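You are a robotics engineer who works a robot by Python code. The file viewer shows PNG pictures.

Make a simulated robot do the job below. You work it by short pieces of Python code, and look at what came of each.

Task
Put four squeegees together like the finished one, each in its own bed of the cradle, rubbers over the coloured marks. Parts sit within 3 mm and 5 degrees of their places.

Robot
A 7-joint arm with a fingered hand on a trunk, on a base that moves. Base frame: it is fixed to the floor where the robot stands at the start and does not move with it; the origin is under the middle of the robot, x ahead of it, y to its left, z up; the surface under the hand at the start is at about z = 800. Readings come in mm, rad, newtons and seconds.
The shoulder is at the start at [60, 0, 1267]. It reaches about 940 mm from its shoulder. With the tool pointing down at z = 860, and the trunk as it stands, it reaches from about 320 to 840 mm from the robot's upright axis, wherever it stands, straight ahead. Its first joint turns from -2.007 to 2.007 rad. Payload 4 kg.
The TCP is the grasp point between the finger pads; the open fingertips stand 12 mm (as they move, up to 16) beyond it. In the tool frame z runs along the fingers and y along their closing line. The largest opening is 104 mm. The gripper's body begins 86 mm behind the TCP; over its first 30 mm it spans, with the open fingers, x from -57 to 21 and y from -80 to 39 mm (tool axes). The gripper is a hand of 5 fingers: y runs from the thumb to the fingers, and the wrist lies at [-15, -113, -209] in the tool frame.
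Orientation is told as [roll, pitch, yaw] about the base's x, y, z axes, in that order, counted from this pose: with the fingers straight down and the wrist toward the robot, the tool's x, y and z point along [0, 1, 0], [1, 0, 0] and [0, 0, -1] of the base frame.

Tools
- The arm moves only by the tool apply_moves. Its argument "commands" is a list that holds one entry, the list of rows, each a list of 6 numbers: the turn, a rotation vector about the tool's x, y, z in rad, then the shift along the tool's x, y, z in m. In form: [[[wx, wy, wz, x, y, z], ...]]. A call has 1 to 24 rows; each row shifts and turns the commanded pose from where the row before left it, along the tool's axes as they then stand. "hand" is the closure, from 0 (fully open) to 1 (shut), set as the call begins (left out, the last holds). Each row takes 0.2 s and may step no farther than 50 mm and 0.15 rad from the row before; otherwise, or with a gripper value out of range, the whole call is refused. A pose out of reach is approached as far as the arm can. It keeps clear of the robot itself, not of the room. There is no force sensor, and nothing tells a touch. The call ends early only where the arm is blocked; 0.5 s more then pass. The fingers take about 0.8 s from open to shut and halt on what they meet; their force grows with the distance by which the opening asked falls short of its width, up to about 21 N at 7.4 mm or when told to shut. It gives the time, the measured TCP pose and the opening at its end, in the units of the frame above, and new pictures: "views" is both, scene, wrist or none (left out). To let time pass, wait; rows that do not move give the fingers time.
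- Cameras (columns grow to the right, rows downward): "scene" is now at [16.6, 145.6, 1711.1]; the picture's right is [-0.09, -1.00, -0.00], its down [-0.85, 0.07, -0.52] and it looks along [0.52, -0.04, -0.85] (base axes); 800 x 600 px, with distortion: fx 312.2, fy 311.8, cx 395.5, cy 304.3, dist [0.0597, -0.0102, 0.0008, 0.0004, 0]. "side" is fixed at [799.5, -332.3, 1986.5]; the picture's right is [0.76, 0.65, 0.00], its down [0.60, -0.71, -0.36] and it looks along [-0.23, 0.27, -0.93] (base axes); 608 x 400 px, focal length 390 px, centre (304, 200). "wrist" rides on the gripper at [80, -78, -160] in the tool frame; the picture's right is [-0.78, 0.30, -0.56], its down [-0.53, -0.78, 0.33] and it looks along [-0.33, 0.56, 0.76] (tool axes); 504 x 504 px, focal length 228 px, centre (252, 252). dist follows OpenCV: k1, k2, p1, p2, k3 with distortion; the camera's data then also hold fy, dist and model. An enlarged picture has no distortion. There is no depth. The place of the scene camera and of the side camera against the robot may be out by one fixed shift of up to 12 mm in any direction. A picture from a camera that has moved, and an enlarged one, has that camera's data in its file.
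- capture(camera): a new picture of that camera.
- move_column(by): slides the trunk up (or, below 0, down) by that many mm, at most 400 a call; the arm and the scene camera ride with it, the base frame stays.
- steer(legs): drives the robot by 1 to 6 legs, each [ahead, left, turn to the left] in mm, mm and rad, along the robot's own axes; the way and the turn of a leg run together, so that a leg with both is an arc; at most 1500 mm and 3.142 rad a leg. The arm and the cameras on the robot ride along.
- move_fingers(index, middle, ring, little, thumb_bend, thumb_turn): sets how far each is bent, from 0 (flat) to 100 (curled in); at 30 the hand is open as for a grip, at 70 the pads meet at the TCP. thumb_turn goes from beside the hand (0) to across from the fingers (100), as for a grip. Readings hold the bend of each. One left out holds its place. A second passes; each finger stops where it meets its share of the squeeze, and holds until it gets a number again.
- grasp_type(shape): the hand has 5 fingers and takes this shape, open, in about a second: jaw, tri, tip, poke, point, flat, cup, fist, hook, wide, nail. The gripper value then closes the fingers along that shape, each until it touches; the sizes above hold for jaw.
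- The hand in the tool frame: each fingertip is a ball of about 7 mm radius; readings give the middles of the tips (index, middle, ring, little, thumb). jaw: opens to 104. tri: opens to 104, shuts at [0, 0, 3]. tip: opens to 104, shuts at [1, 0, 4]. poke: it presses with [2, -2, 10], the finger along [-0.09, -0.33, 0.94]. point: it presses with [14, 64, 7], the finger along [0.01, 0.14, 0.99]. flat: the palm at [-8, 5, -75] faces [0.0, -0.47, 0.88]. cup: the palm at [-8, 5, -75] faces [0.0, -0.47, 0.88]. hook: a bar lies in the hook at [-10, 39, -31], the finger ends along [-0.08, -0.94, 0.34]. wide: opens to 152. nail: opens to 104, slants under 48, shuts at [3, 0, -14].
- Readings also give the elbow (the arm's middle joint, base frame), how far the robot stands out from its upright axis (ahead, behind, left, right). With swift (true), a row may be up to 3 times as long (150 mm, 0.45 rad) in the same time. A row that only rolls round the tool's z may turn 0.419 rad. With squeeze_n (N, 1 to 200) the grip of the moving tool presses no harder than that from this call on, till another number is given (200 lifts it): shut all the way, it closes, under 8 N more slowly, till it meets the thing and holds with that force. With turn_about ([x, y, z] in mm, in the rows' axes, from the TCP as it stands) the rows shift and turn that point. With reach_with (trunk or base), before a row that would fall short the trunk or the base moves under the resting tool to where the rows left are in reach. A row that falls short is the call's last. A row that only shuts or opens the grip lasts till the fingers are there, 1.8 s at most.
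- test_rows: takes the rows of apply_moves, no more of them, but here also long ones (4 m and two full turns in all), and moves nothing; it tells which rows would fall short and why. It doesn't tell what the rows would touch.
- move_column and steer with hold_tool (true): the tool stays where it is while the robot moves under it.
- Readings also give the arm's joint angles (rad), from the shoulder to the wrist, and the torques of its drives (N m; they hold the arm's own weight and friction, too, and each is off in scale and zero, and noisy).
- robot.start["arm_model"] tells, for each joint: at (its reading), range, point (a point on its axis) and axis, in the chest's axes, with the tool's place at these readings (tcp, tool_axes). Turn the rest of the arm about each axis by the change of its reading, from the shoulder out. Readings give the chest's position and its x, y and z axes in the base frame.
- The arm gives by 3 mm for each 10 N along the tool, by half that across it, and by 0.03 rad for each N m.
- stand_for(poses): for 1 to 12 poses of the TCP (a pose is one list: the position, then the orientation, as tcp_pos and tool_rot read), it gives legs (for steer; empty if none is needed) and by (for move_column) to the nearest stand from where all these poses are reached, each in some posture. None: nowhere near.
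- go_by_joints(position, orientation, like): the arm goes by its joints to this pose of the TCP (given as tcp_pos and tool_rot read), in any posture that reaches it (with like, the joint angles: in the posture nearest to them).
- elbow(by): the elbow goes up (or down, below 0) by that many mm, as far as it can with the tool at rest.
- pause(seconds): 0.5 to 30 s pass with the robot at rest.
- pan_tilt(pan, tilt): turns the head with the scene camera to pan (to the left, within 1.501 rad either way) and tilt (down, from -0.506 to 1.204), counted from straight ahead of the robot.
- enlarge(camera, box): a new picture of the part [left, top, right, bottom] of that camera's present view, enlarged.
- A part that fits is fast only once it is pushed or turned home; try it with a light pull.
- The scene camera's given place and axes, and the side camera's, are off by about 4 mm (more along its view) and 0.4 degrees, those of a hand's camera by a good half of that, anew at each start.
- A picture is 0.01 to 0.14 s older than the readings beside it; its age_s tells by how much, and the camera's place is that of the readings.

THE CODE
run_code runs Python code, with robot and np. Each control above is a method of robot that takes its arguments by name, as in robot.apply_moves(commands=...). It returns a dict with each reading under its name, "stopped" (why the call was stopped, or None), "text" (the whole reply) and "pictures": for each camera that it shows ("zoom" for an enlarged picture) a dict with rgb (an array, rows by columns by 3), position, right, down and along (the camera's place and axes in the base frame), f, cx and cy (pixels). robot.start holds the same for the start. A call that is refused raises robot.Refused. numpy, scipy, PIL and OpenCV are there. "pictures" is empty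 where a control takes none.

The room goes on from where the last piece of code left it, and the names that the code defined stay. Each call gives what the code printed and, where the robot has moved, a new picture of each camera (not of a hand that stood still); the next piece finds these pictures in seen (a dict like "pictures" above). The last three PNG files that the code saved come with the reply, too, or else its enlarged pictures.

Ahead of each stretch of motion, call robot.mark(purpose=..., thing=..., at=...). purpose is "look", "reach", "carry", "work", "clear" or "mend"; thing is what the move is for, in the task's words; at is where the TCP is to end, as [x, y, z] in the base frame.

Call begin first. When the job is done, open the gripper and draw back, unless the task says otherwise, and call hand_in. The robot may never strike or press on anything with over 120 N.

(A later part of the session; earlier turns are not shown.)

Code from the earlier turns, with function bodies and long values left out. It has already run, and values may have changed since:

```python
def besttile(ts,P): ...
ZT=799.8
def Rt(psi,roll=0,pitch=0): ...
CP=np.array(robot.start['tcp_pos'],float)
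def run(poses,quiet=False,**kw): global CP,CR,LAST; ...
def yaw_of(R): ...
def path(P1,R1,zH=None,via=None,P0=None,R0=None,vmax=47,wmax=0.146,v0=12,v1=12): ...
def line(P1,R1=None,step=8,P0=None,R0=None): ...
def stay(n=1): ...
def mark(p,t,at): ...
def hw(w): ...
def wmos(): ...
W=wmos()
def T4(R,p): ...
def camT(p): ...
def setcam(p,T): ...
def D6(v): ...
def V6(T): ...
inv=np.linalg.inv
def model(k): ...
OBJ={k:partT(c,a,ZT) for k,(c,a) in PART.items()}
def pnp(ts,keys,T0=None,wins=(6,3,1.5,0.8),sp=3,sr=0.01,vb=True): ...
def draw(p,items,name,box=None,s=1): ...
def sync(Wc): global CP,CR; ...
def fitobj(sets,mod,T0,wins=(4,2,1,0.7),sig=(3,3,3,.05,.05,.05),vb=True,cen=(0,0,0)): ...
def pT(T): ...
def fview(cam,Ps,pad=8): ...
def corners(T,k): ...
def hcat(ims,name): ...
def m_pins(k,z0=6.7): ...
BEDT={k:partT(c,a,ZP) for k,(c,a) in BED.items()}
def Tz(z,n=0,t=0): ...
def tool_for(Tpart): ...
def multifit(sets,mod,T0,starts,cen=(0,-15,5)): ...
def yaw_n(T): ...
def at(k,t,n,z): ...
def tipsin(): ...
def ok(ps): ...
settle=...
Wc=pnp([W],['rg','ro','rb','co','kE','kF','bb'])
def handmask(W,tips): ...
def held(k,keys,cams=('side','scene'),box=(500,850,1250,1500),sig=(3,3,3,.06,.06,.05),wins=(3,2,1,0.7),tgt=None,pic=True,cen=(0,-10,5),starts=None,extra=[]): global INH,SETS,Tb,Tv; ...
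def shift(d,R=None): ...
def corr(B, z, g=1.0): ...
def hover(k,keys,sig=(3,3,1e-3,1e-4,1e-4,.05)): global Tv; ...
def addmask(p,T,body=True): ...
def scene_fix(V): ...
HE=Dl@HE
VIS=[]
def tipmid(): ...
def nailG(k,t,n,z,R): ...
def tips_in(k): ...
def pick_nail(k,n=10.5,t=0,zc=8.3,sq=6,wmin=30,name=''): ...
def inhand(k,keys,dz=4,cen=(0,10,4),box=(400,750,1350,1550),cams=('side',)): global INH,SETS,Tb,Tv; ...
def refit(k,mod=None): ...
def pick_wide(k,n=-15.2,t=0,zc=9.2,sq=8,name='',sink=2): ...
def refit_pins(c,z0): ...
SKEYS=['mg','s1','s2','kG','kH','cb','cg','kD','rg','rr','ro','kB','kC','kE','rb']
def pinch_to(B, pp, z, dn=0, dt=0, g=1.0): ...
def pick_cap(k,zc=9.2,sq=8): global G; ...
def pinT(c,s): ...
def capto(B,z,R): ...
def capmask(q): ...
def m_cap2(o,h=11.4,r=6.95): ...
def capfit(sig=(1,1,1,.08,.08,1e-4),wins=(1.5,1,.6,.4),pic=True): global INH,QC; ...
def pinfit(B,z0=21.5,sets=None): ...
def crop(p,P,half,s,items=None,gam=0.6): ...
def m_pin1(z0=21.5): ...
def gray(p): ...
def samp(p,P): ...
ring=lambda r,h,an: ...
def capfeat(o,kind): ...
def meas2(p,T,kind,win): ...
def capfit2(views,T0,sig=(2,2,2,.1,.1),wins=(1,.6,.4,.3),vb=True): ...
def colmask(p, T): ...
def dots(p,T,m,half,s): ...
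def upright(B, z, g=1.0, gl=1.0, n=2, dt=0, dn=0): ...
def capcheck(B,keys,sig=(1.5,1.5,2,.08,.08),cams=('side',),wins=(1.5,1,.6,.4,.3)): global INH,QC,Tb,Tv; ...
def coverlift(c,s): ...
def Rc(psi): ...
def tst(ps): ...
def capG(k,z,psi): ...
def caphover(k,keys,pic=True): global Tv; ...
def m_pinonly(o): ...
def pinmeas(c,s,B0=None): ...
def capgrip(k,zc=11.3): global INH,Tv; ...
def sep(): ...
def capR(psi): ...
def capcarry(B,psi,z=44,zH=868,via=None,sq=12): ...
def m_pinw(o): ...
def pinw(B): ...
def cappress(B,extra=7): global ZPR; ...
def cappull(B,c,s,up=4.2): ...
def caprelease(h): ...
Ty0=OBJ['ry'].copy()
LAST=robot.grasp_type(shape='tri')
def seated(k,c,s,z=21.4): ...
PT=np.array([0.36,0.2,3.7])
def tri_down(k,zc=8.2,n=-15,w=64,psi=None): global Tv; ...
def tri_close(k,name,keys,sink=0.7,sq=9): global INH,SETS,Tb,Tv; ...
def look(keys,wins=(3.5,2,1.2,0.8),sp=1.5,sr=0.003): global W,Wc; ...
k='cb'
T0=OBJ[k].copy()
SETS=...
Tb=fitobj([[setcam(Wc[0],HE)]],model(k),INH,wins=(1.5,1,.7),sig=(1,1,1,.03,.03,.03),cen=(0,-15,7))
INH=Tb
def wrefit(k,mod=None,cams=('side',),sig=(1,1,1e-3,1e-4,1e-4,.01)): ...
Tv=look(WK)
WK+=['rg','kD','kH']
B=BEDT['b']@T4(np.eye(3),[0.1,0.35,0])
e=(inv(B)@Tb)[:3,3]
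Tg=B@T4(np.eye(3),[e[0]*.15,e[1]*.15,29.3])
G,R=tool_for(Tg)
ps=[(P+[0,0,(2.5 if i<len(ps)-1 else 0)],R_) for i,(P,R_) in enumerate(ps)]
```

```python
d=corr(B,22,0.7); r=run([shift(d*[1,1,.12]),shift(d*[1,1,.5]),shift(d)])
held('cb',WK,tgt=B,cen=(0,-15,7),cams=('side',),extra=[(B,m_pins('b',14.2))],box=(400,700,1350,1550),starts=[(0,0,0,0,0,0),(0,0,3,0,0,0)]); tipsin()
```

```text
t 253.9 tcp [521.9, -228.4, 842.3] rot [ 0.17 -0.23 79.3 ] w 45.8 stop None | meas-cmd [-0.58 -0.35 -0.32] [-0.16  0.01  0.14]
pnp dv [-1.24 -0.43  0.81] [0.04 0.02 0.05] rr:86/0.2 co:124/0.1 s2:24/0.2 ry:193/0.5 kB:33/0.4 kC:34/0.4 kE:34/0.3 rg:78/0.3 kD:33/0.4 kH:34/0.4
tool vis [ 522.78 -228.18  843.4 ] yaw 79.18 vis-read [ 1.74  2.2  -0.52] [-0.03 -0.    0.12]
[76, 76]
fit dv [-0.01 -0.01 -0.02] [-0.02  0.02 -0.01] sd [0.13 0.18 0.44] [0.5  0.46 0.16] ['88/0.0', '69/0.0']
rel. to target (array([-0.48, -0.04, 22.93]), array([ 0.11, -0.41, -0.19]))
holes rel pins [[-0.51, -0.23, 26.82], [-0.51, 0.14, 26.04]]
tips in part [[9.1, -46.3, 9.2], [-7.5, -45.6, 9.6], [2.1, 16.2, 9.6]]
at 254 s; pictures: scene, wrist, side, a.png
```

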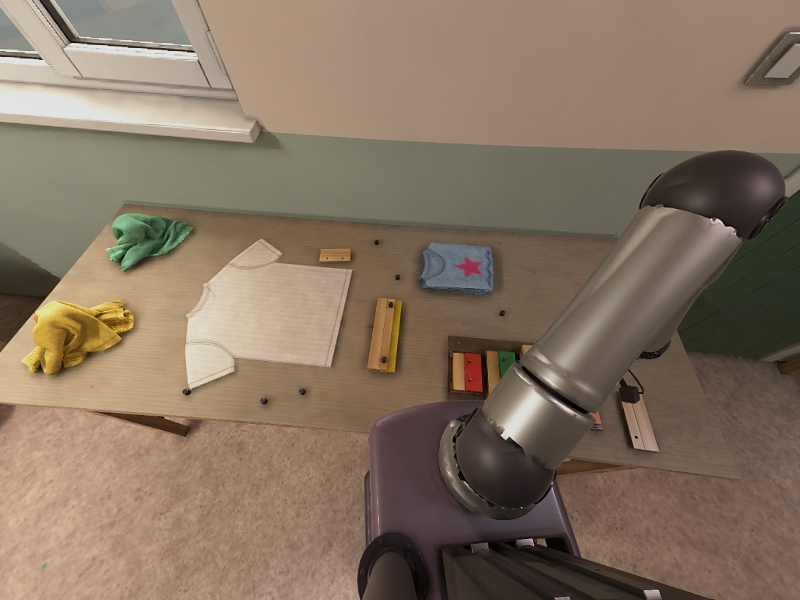

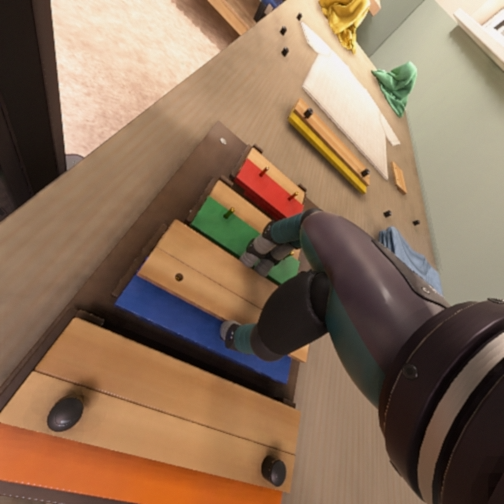

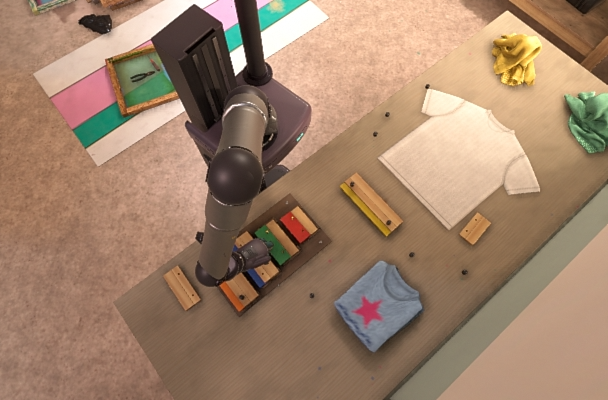

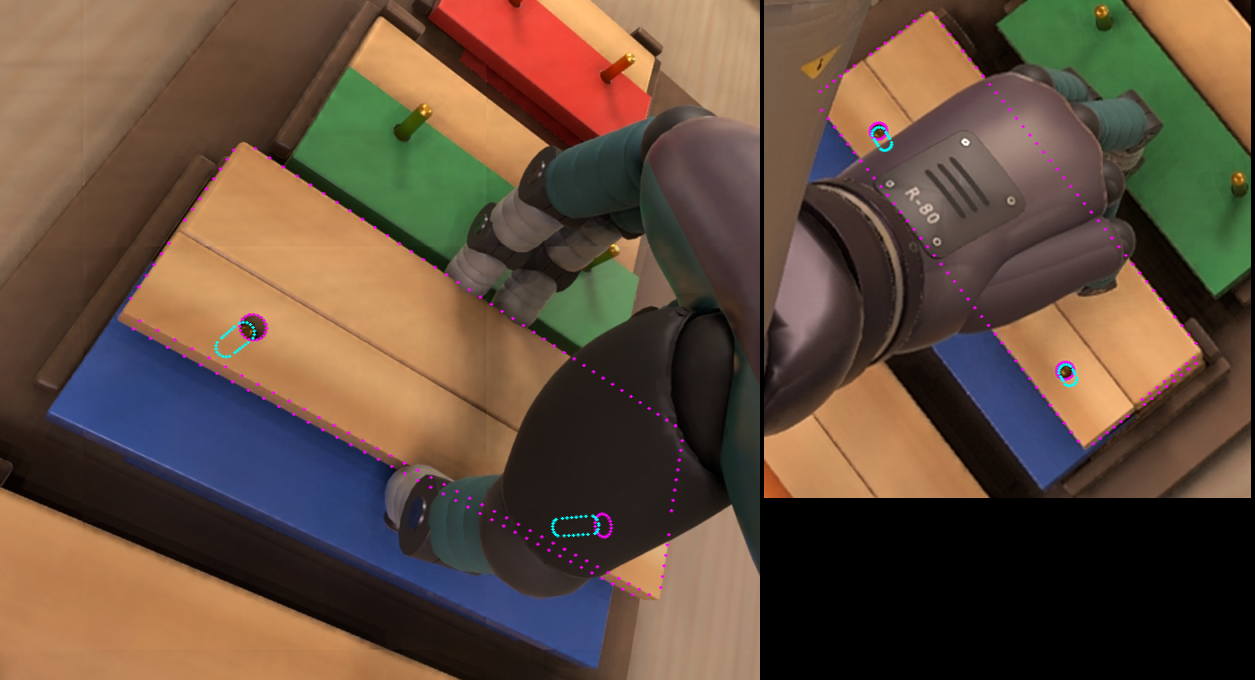

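```python
d=corr(B,12.8,0.5); r=run([shift(d*[.7,.7,.45]),shift(d*[1,1,.82]),shift(d)]); print(r['fingertips'],r['joint torques'])
mark('clear','blue cover',CP+[0,0,30]); r=run(stay(),hand=hw(60),quiet=True); print(r['fingertips'])
psi=yaw_n(OBJ['cg']); R=Rt(psi,0,np.radians(-.7)); G=at('cg',0,-15,ZT+34)-R@PT; print(psi,G)
mark('reach','green cover',at('cg',0,-15,ZT+12))
ps=path(G,R,zH=885,v0=10,v1=10)
if ok(ps): r=run(ps,hand=hw(64))
OBJ['cb']=B@Tz(11); SKEYS[:]=[k for k in SKEYS if k not in('cg','rb','co')]+['rg','ry']; hcat(settle('cb'),'b.png')
hover('cg',['cg','co','kD','kH','cb'])
```

```text
t 254.8 tcp [523.0, -230.7, 835.4] rot [ 0.23 -0.4  79.35] w 45.7 stop None | meas-cmd [ 0.46 -2.55  2.13] [0.05 0.04 0.18]
[[8.7, 29.9, 3.9], [-7.9, 29.3, 3.6], [-25.3, -4.4, -65.7], [-37.0, -5.0, -70.5], [1.4, -32.5, 3.0]] [1.63, -10.6, -1.32, -0.98, 0.06, -0.28, -0.09]
[[8.6, 38.2, 4.4], [-8.0, 37.4, 4.1], [-24.8, -7.5, -56.2], [-37.4, -7.7, -63.9], [-0.1, -41.3, 2.6]]
78.07920794932869 [ 411.07 -439.38  837.5 ]
t 258.7 tcp [410.0, -442.1, 838.0] rot [ 0.17 -0.34 78.32] w 64.0 stop None | meas-cmd [-1.07 -2.72  0.5 ] [-0.31  0.24  0.25]
pnp dv [ 1.97 -0.8   0.19] [-0.05 -0.07  0.01] s1:24/0.2 kG:34/0.1 rr:118/0.3 kB:34/0.2 kC:34/0.3 kE:34/0.1 rg:105/0.4 ry:159/0.6
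fit dv [-0.65 -0.71  0.03] [ 0.41 -0.06 -0.21] sd [0.17 0.22 0.46] [1.29 0.54 0.16] ['146/0.1', '98/0.1']
cb rel (array([-0.55, -0.36, 11.03]), array([ 0.41, -0.06, -0.21]))
cb flat (array([-0.54, -0.41, 11.  ]), array([ 0. , -0. , -0.2]))
pnp dv [-1.12 -0.38  0.7 ] [ 0.04 -0.04  0.  ] cg:100/0.2 co:48/0.1 kH:34/1.5 cb:120/0.1
tool vis [ 410.94 -440.96  838.26] yaw 78.10 vis-read [ 1.7   2.02 -0.49] [-0.07  0.03  0.17]
fit dv [-0.04  0.02 -0.  ] [0.   0.   0.13] sd [0.12 0.1  0.  ] [0.01 0.01 0.16] ['100/0.2']
tips in cg [[-8.4, 21.8, 34.3], [9.6, 22.1, 34.4], [0.0, -56.7, 35.5]] dyaw 0.02
at 259 s; pictures: scene, wrist, side, b.png, a.png
```

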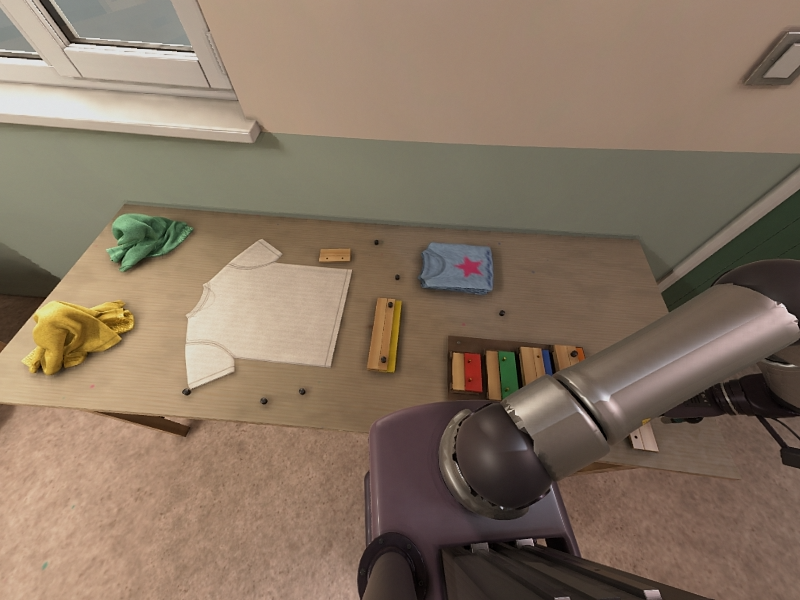

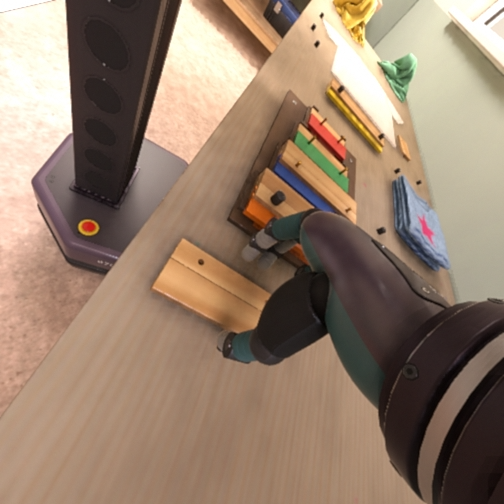

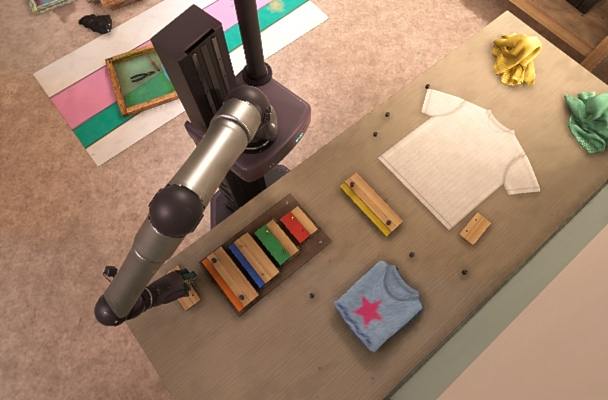

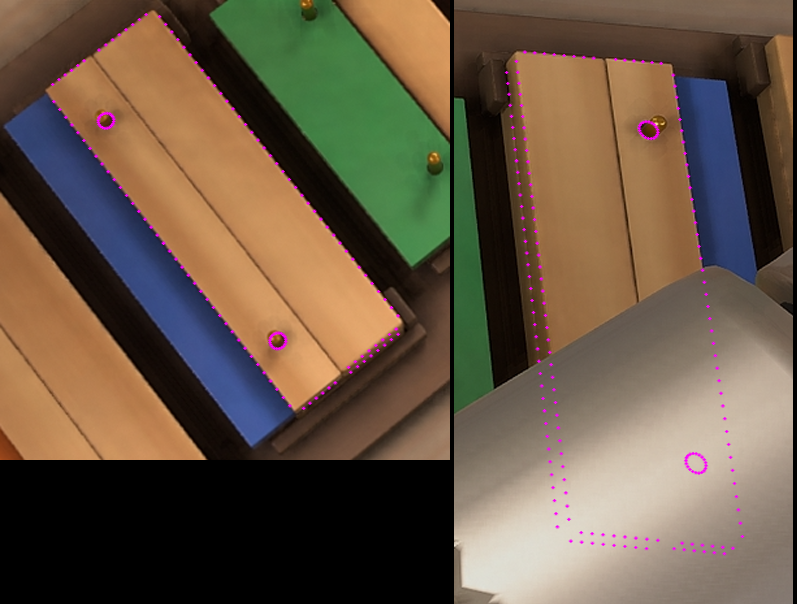

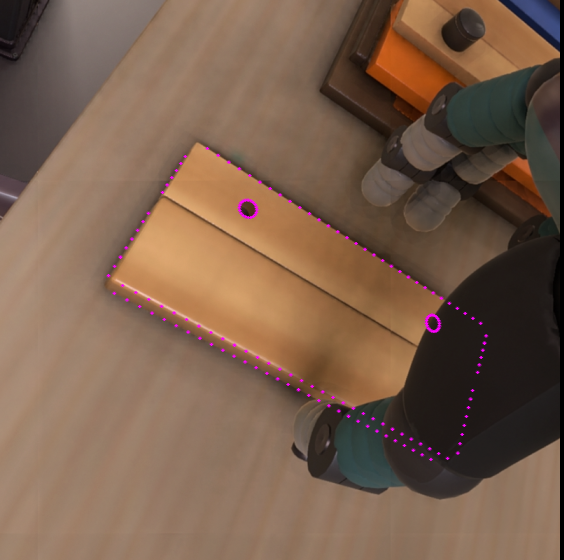

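```python
for k_ in ('rg','rr'): settle(k_)
refit_pins('g',14.2); refit_pins('r',14.2)
tri_down('cg',zc=8.0); hover('cg',['cg','co','cb','rg'])
```

```text
pnp dv [ 1.92 -0.81  0.19] [-0.05 -0.07  0.01] s1:24/0.2 kG:34/0.1 rr:118/0.3 kB:34/0.2 kC:34/0.3 kE:34/0.1 rg:105/0.4 ry:160/0.6
fit dv [-0.01  0.02  0.07] [ 0.01 -0.06 -0.03] sd [0.13 0.1  0.26] [0.76 0.34 0.12] ['114/0.2', '129/0.2']
rg rel (array([0.5 , 0.58, 7.27]), array([ 0.01, -0.06, -0.17]))
rg flat (array([0.5 , 0.59, 7.2 ]), array([-0.  ,  0.  , -0.17]))
pnp dv [ 1.89 -0.85  0.18] [-0.05 -0.06  0.01] s1:24/0.2 kG:34/0.1 rr:118/0.3 kB:34/0.2 kC:34/0.3 kE:34/0.1 rg:105/0.4 ry:160/0.6
fit dv [0.06 0.06 0.07] [ 0.65  0.02 -0.02] sd [0.11 0.12 0.3 ] [1.19 0.37 0.18] ['100/0.3', '102/0.1']
rr rel (array([-0.03,  0.52,  7.27]), array([ 0.65,  0.02, -0.03]))
rr flat (array([-0.05,  0.49,  7.2 ]), array([-0.  ,  0.  , -0.01]))
pnp dv [ 2.08 -0.78  0.16] [-0.04 -0.08  0.01] s1:24/0.2 kG:34/0.1 rr:118/0.3 kB:34/0.3 kC:34/0.3 kE:34/0.1 rg:105/0.4 ry:161/0.7
fit dv [ 0.25 -0.21 -0.  ] [-0.    0.   -0.15] sd [0.25 0.2  0.  ] [0.01 0.01 0.25] ['93/0.1', '100/0.2']
bg (array([ 0.53,  0.42, -0.  ]), array([-0.  ,  0.  , -0.13]))
pnp dv [ 2.05 -0.79  0.16] [-0.05 -0.07  0.01] s1:24/0.2 kG:34/0.1 rr:118/0.3 kB:34/0.3 kC:34/0.3 kE:34/0.1 rg:105/0.4 ry:160/0.7
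fit dv [ 0.08  0.08 -0.  ] [-0.    0.    0.06] sd [0.28 0.23 0.  ] [0.01 0.01 0.41] ['90/0.1', '74/0.4']
br (array([ 0.12,  0.69, -0.  ]), array([-0.  ,  0.  ,  0.04]))
t 260.0 tcp [410.5, -439.6, 812.2] rot [ 0.11 -0.69 78.32] w 63.3 stop None | meas-cmd [-0.57 -0.22  0.7 ] [0.01 0.11 0.25]
[[8.6, 38.2, 4.4], [-9.4, 38.5, 4.3], [-24.3, -6.0, -55.2], [-34.8, -9.2, -62.1], [0.2, -40.3, 2.7]] [0.86, -13.61, -2.68, -3.74, 0.07, -0.32, -0.01]
pnp dv [-0.96 -0.06  0.03] [ 0.09 -0.01 -0.06] cg:93/0.2 co:53/0.2 cb:192/0.1 rg:123/0.1
tool vis [ 411.88 -439.28  812.3 ] yaw 78.09 vis-read [1.71 1.61 0.1 ] [-0.05 -0.02  0.24]
fit dv [-0.02  0.07  0.  ] [0.   0.   0.16] sd [0.13 0.13 0.  ] [0.01 0.01 0.21] ['93/0.1']
tips in cg [[-7.9, 23.6, 8.6], [10.1, 24.0, 8.6], [0.6, -54.9, 9.3]] dyaw 0.01
at 260 s; pictures: scene, wrist, side, a.png
```

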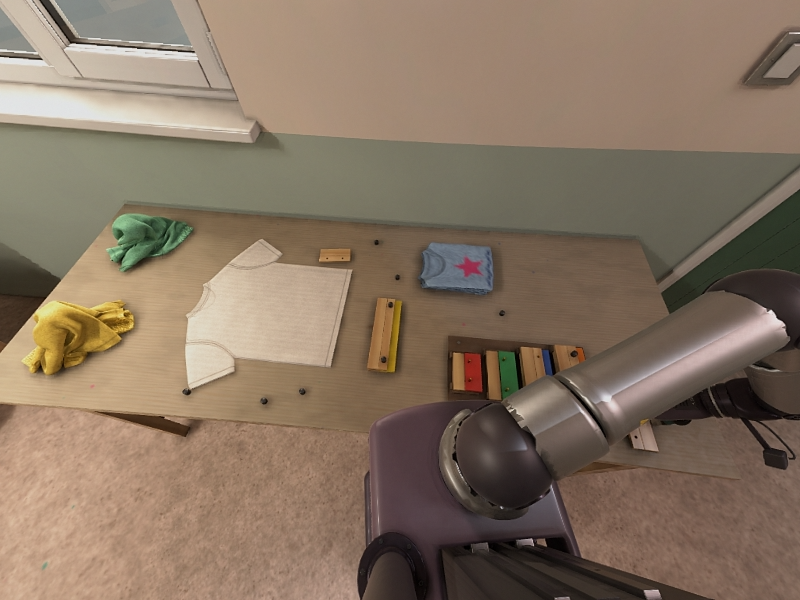

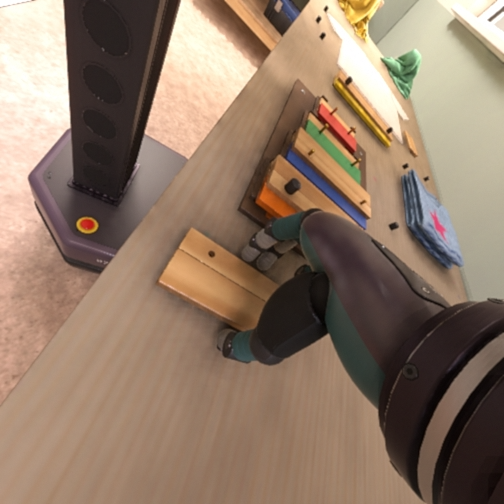

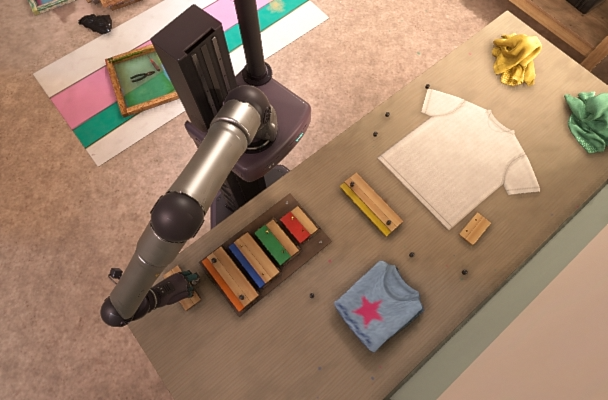

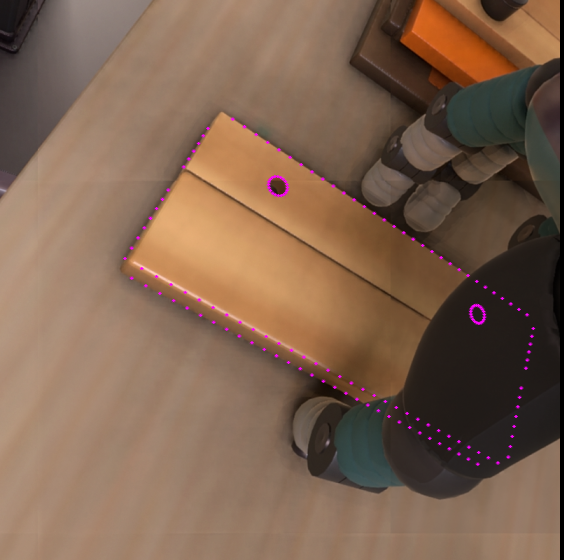

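```python
Vs=fview('side',corners(OBJ['ry'],'ry')); SKEYS.remove('ry'); Vc=scene_fix(fview('scene',corners(OBJ['ry'],'ry')))
OBJ['ry']=fitobj([Vs,Vc],model('ry'),OBJ['ry'],wins=(2,1,.7),sig=(2,2,1,1e-4,1e-4,.02)); SKEYS.append('ry'); print(pT(inv(Ty0)@OBJ['ry']))
tri_close('cg','green cover',['co','cb','rg','rr','ry'])
```

```text
pnp dv [ 0.74 -0.71  0.03] [-0.04  0.   -0.01] s1:24/0.2 kG:34/0.1 rr:99/0.1 kB:34/0.2 kC:34/0.2 kE:34/0.1 rg:105/0.3
fit dv [-1.72 -1.86 -4.76] [-0.    0.   -0.05] sd [0.34 0.14 0.62] [0.01 0.01 0.08] ['107/0.2', '122/0.3']
(array([-3.78, -1.68, -4.76]), array([ 0.  , -0.  , -0.09]))
[[7.4, 25.8, 3.3], [-9.4, 26.0, 4.9], [-25.0, -7.3, -56.9], [-36.2, -8.2, -62.8], [-0.8, -38.3, 2.4]]
t 262.8 tcp [410.8, -440.5, 840.3] rot [ 0.06 -0.92 78.27] w 44.8 stop None | meas-cmd [-1.08 -1.22 -2.3 ] [ 0.21 -0.15  0.17]
[[7.4, 25.8, 3.3], [-9.4, 26.0, 4.9], [-25.0, -4.5, -65.2], [-36.7, -6.3, -70.3], [0.2, -36.8, 2.5]]
pnp dv [-1.37 -1.28  1.87] [ 0.17  0.02 -0.02] co:56/0.1 cb:116/0.1 rg:103/0.2 rr:138/0.2 ry:108/0.5
tool vis [ 413.22 -437.44  838.66] yaw 78.21 vis-read [ 1.73  3.79 -0.97] [ 0.05 -0.02  0.24]
pnp dv [ 0.67 -0.78  0.07] [-0.04  0.   -0.01] s1:24/0.2 kG:34/0.2 rr:104/0.1 kB:34/0.2 kC:34/0.2 kE:34/0.1 rg:105/0.3 ry:95/0.1
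[38, 38, 38, 38, 26, 24, 22, 18, 17, 17, 15, 15]
(array([ 0.35, -2.17, -4.15]), array([3.96, 2.18, 1.25]))
tips in part [[-7.2, 14.4, 11.9], [9.6, 14.2, 10.9], [-1.3, -48.2, 16.1]]
at 263 s; pictures: scene, wrist, side, a.png
```

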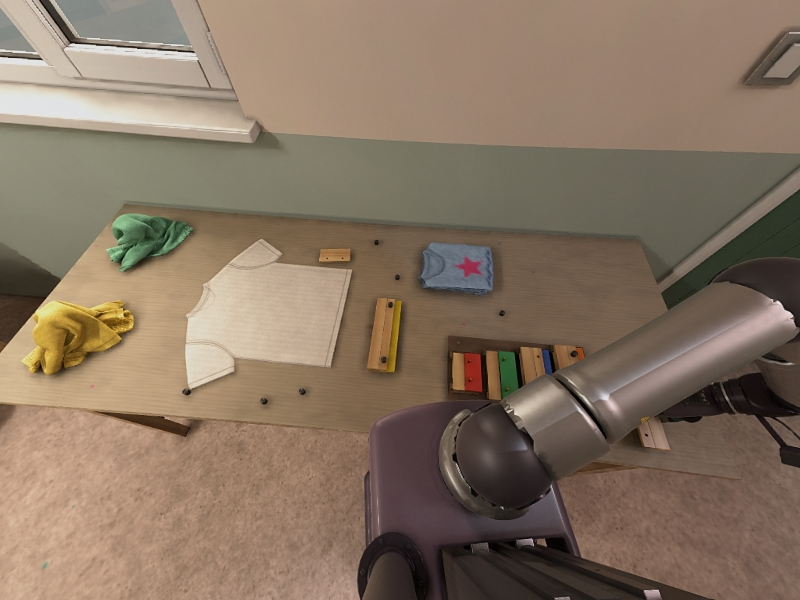

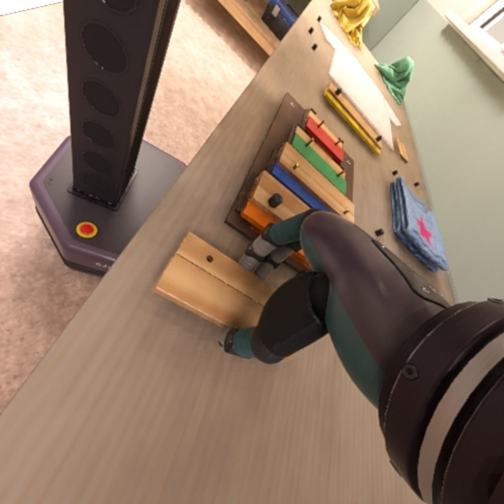

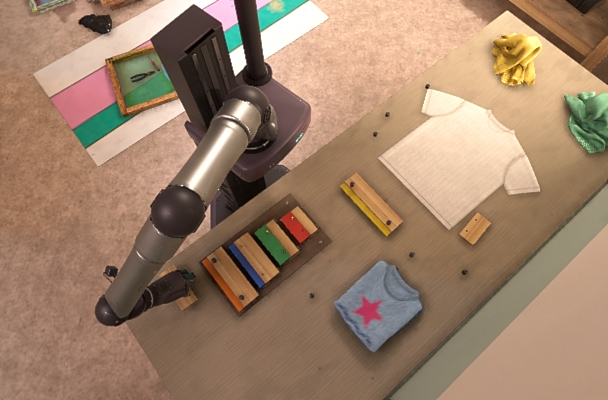

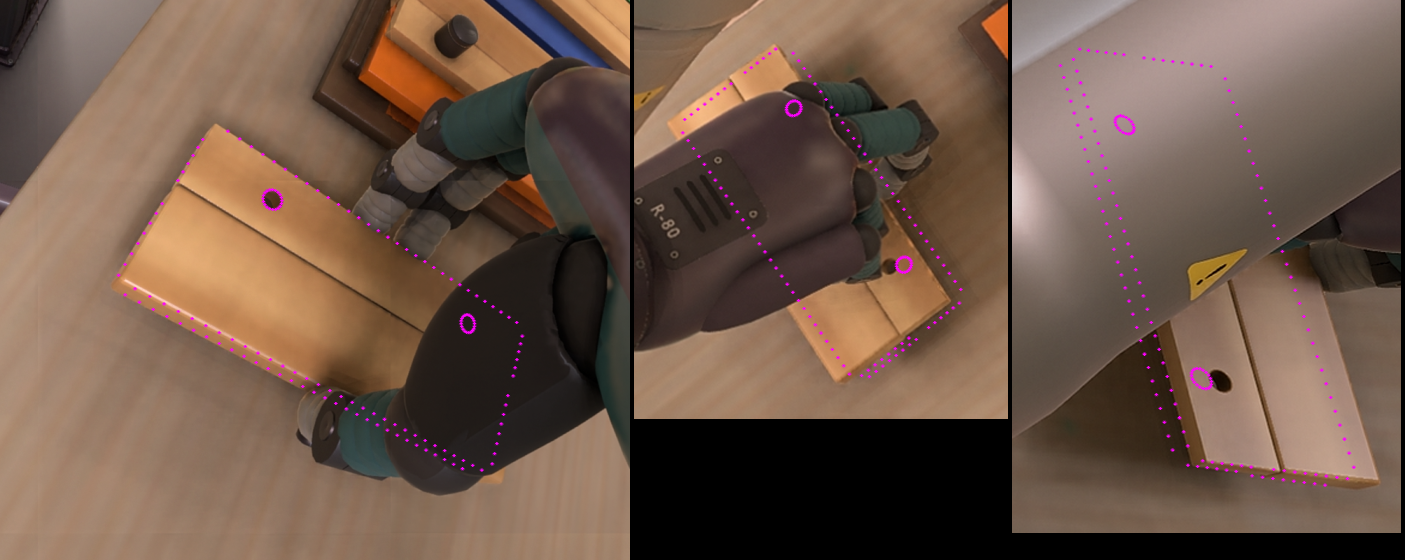

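```python
SKEYS.remove('ry'); Vs=fview('side',corners(Ty0,'ry')); T_=Ty0@Tz(0,0.17,-2.06)
OBJ['ry']=fitobj([Vs],model('ry'),T_,wins=(1.5,1,.7),sig=(2,2,1e-3,1e-4,1e-4,.02))
k='cg'; Tv=look(['co','cb','rg','rr']); sync(Wc); SETS[0]=Wc; T0=OBJ[k].copy(); T0[2,3]+=27
Tb=multifit(SETS,model(k),T0,[(0,n,0,rx,ry,0) for n in (-8,-5.5,-3) for rx in (-.04,.04) for ry in (-.03,.03)],cen=(0,-15,7)); INH=inv(Tv)@Tb; print(pT(inv(T0)@Tb)); tipsin()
hcat([draw(Wc[0],[(Tb,model(k))],None,box=(450,750,1350,1550),s=0.7)]+[draw(besttile(V,Tb[:3,3])[0],[(Tb,model(k))],None,s=1.2) for V in SETS[1:]],'a.png')
```

```text
fit dv [-0.16  0.02 -0.  ] [ 0.    0.   -0.05] sd [0.29 0.14 0.  ] [0.01 0.01 0.13] ['156/0.1']
pnp dv [-1.03 -1.77  0.2 ] [ 0.03 -0.08  0.  ] co:53/0.2 cb:116/0.1 rg:95/0.1 rr:140/0.1
tool vis [ 412.44 -438.28  839.99] yaw 78.15 vis-read [0.95 2.95 0.36] [-0.09  0.06  0.18]
[69, 68, 68, 68, 68, 68, 68, 68, 68, 68, 42, 42]
(array([ 0.37, -3.84,  1.25]), array([1.82, 0.86, 0.31]))
tips in part [[-6.8, 16.5, 8.4], [10.1, 16.6, 7.0], [0.2, -46.1, 10.4]]
at 263 s; pictures: a.png
```

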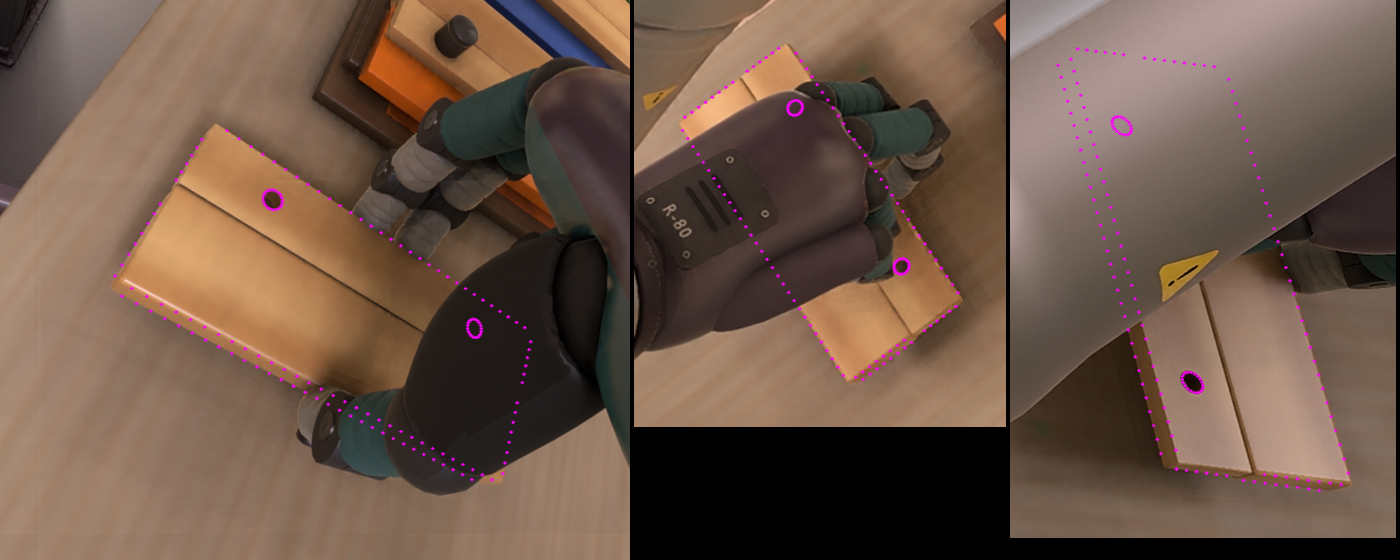

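```python
B=OBJ['bg'].copy(); G,R=tool_for(B@Tz(35)); print(G,yaw_of(R))
ps=path(G,R,zH=890,via=(575,-335),v0=14,v1=8,vmax=40)
if ok(ps):
    r=run(ps); print(r['fingertips'])
    WK=['rr','cb','co','kD','kG','s1','s2']; held('cg',WK,tgt=B,cen=(0,-15,7),extra=[(B,m_pins('g',14.2))],box=(400,700,1350,1550),cams=('side',),starts=[(0,0,0,rx,ry,0) for rx in (-.03,.03) for ry in (-.03,0,.03)]); tipsin()
```

```text
[ 535.92 -146.56  854.87] -100.67037191223515
t 268.8 tcp [533.6, -148.2, 854.3] rot [  -0.57    1.09 -100.5 ] w 44.7 stop None | meas-cmd [-2.32 -1.64 -0.57] [ 0.1  -0.17  0.17]
[[7.4, 25.8, 3.3], [-9.4, 26.0, 4.9], [-24.7, -4.6, -65.6], [-37.8, -6.1, -71.1], [0.2, -36.8, 2.5]]
pnp dv [-0.21 -0.21  0.21] [-0.17 -0.15 -0.04] rr:92/0.4 cb:81/0.1 co:104/0.2 kD:34/1.4 kG:34/0.3 s1:24/0.3 s2:24/0.3
tool vis [ 534.73 -147.45  855.81] yaw -100.72 vis-read [-1.51  2.87 -0.46] [ 0.11 -0.13  0.17]
[53, 53, 53, 53, 53, 53]
fit dv [-0.    0.03 -0.01] [-0.12  0.09  0.05] sd [0.2  0.56 1.1 ] [1.56 1.47 0.83] ['67/0.1', '63/0.1']
rel. to target (array([ 1.44,  1.48, 35.85]), array([ 0.27, -0.41,  0.06]))
holes rel pins [[1.41, 1.51, 39.63], [1.42, 1.43, 39.06]]
tips in part [[-7.1, 16.1, 8.4], [9.7, 16.2, 6.8], [-0.3, -46.5, 10.9]]
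at 269 s; pictures: scene, wrist, side, a.png
```

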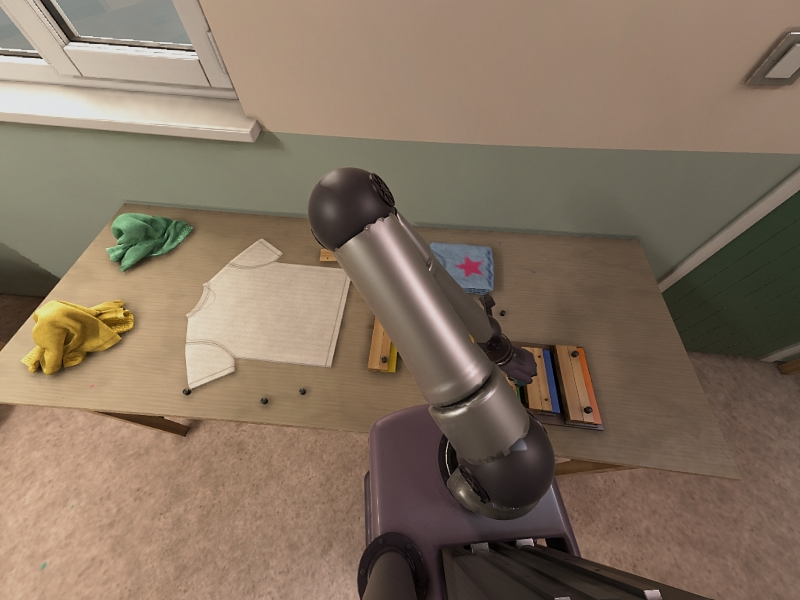

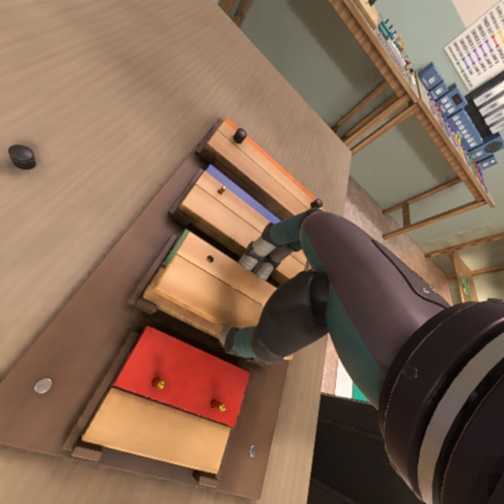

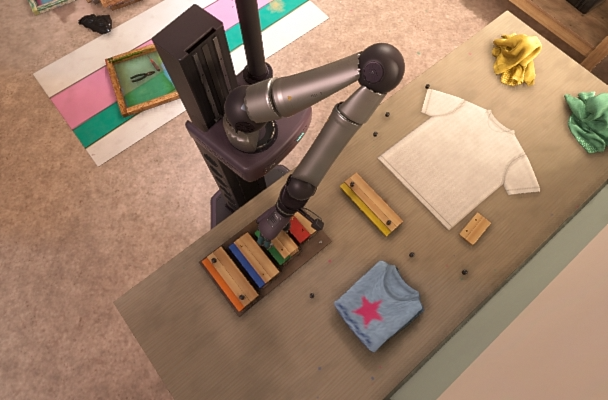

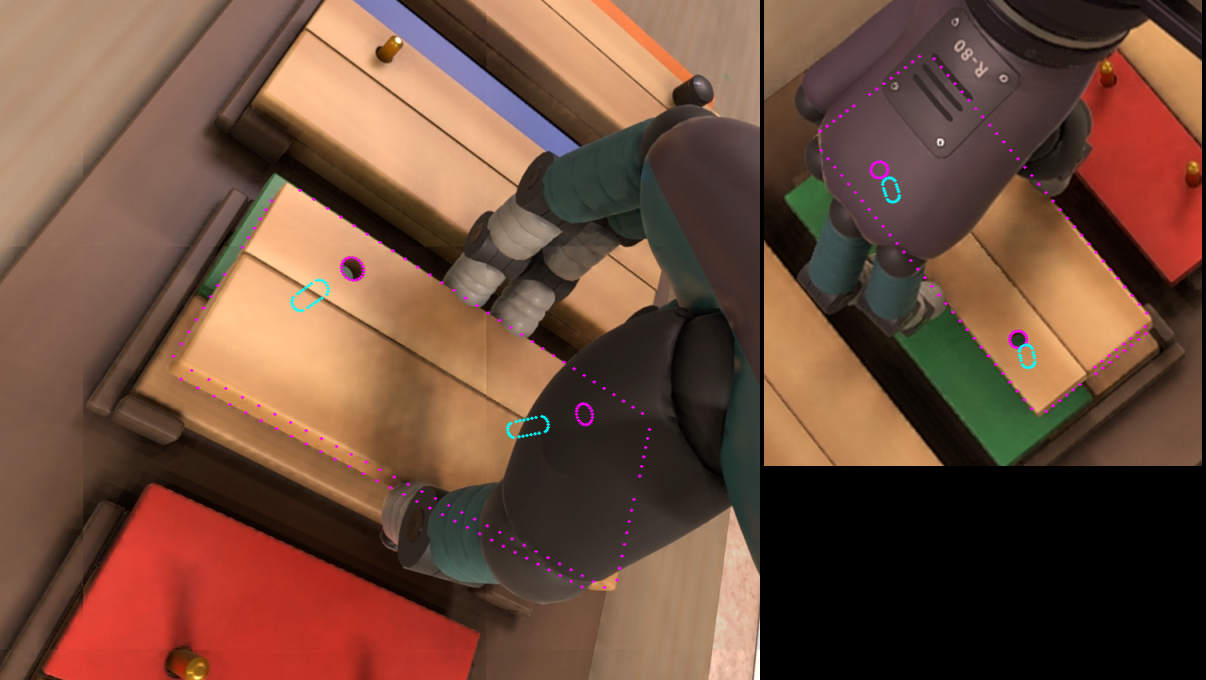

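```python
WK=['rr','cb','co','kG','s1','s2']
d=corr(B,29.3,0.7); r=run([shift(d*[.8,.8,.5]),shift(d)])
held('cg',WK,tgt=B,cen=(0,-15,7),extra=[(B,m_pins('g',14.2))],box=(400,700,1350,1550),cams=('side',),sig=(1,1,1,.02,.02,.02)); tipsin()
```

```text
t 269.8 tcp [534.9, -147.4, 848.7] rot [  -0.57    1.09 -100.5 ] w 44.7 stop None | meas-cmd [-1.01 -0.79 -0.57] [-0.09  0.15  0.23]
pnp dv [-0.65 -1.82  0.71] [-0.14 -0.17  0.02] rr:93/0.4 cb:83/0.2 co:100/0.1 kG:34/0.3 s1:24/0.3 s2:24/0.3
tool vis [ 535.92 -146.11  849.71] yaw -100.68 vis-read [-0.61  1.24 -0.63] [ 0.07 -0.18  0.14]
fit dv [0.03 0.01 0.  ] [-0.52 -0.02  0.02] sd [0.19 0.44 0.86] [1.34 1.11 0.64] ['66/0.1', '62/0.1']
rel. to target (array([ 0.53, -0.1 , 29.61]), array([-0.23, -0.44,  0.12]))
holes rel pins [[0.51, -0.0, 33.42], [0.51, -0.18, 32.81]]
tips in part [[-7.1, 16.1, 8.7], [9.7, 16.2, 7.1], [-0.3, -46.5, 10.6]]
at 270 s; pictures: scene, wrist, side, a.png
```

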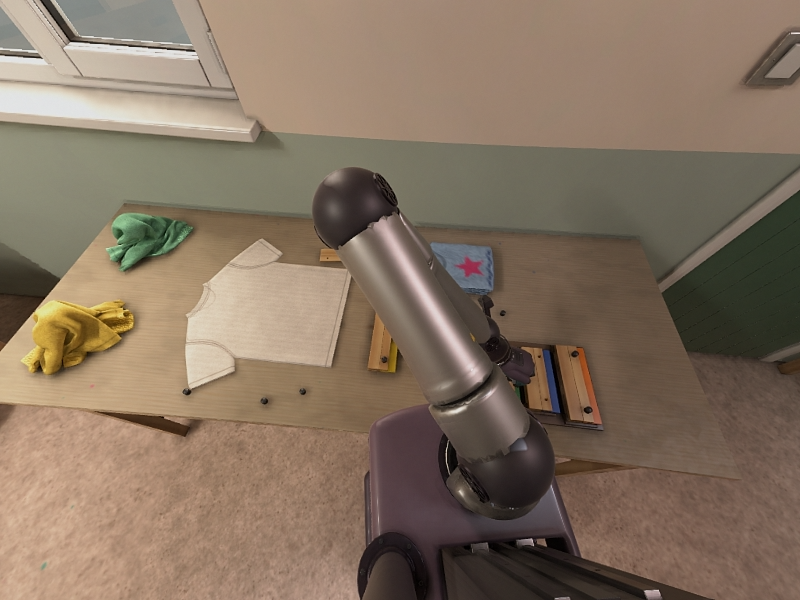

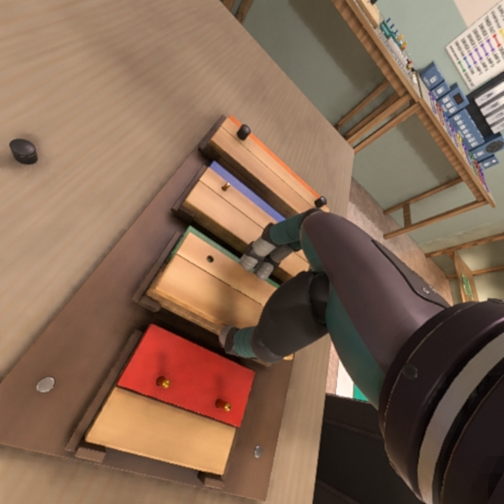

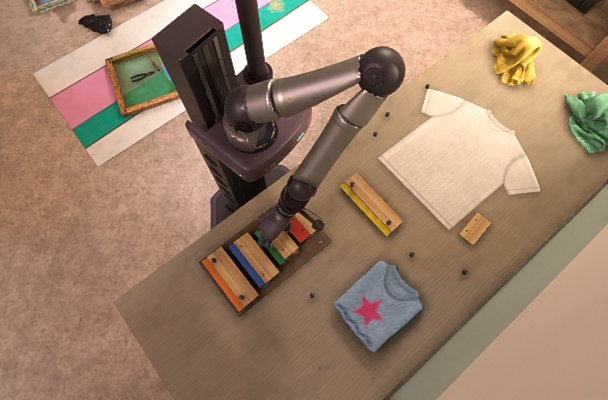

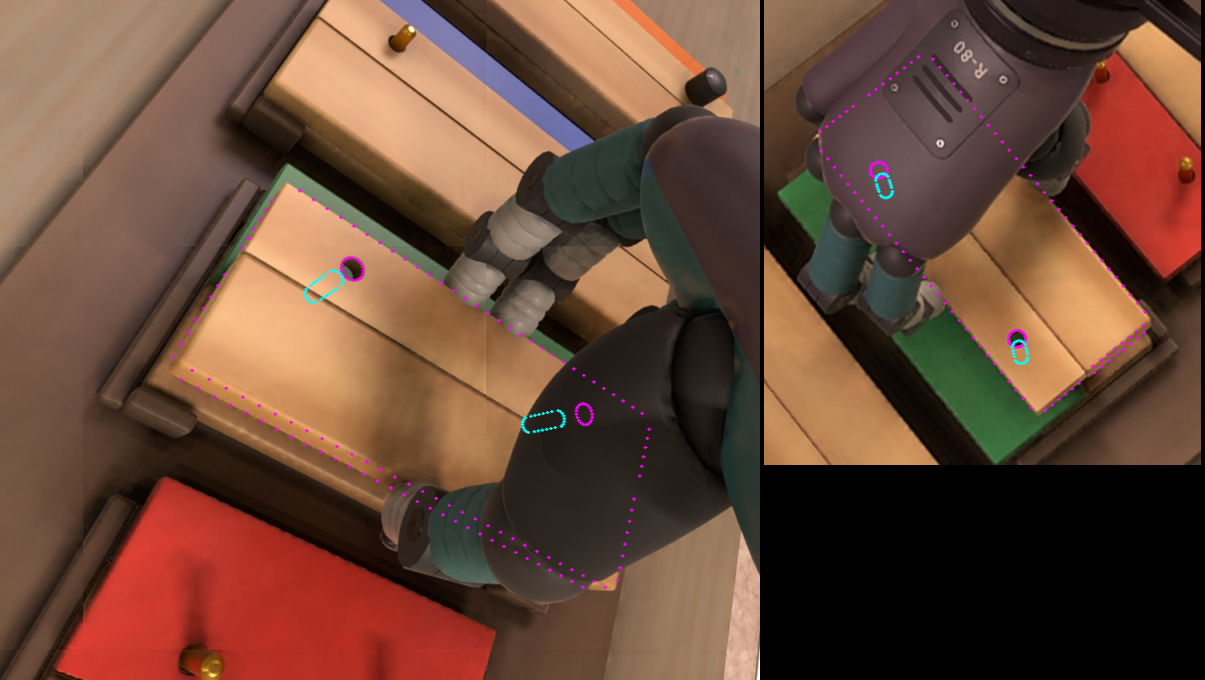

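```python
d=corr(B,21.5,0.5); r=run([shift(d*[1,1,.45]),shift(d)])
held('cg',WK,tgt=B,cen=(0,-15,7),extra=[(B,m_pins('g',14.2))],box=(400,700,1350,1550),cams=('side',),starts=[(0,0,0,0,0,0),(0,0,3,0,0,0)]); tipsin()
```

```text
t 270.7 tcp [535.0, -147.6, 841.9] rot [  -0.57    1.09 -100.5 ] w 44.7 stop None | meas-cmd [-1.18 -1.39  0.3 ] [-0.08  0.14  0.19]
pnp dv [ 0.02 -1.13 -0.15] [-0.21 -0.15 -0.12] rr:89/0.4 cb:81/0.1 co:101/0.1 kG:34/0.3 s1:24/0.3 s2:24/0.4
tool vis [ 535.64 -145.45  841.5 ] yaw -100.68 vis-read [-1.25  2.34  0.23] [ 0.17 -0.09  0.2 ]
[54, 54]
fit dv [-0.    0.09 -0.13] [-0.08  0.27  0.15] sd [0.19 0.56 1.07] [1.36 1.42 0.82] ['70/0.1', '65/0.1']
rel. to target (array([ 0.86, -0.8 , 21.55]), array([-0.6 , -0.42,  0.08]))
holes rel pins [[0.84, -0.7, 25.35], [0.84, -0.82, 24.76]]
tips in part [[-7.1, 16.1, 8.7], [9.7, 16.2, 7.1], [-0.2, -46.5, 10.1]]
at 271 s; pictures: scene, wrist, side, a.png
```

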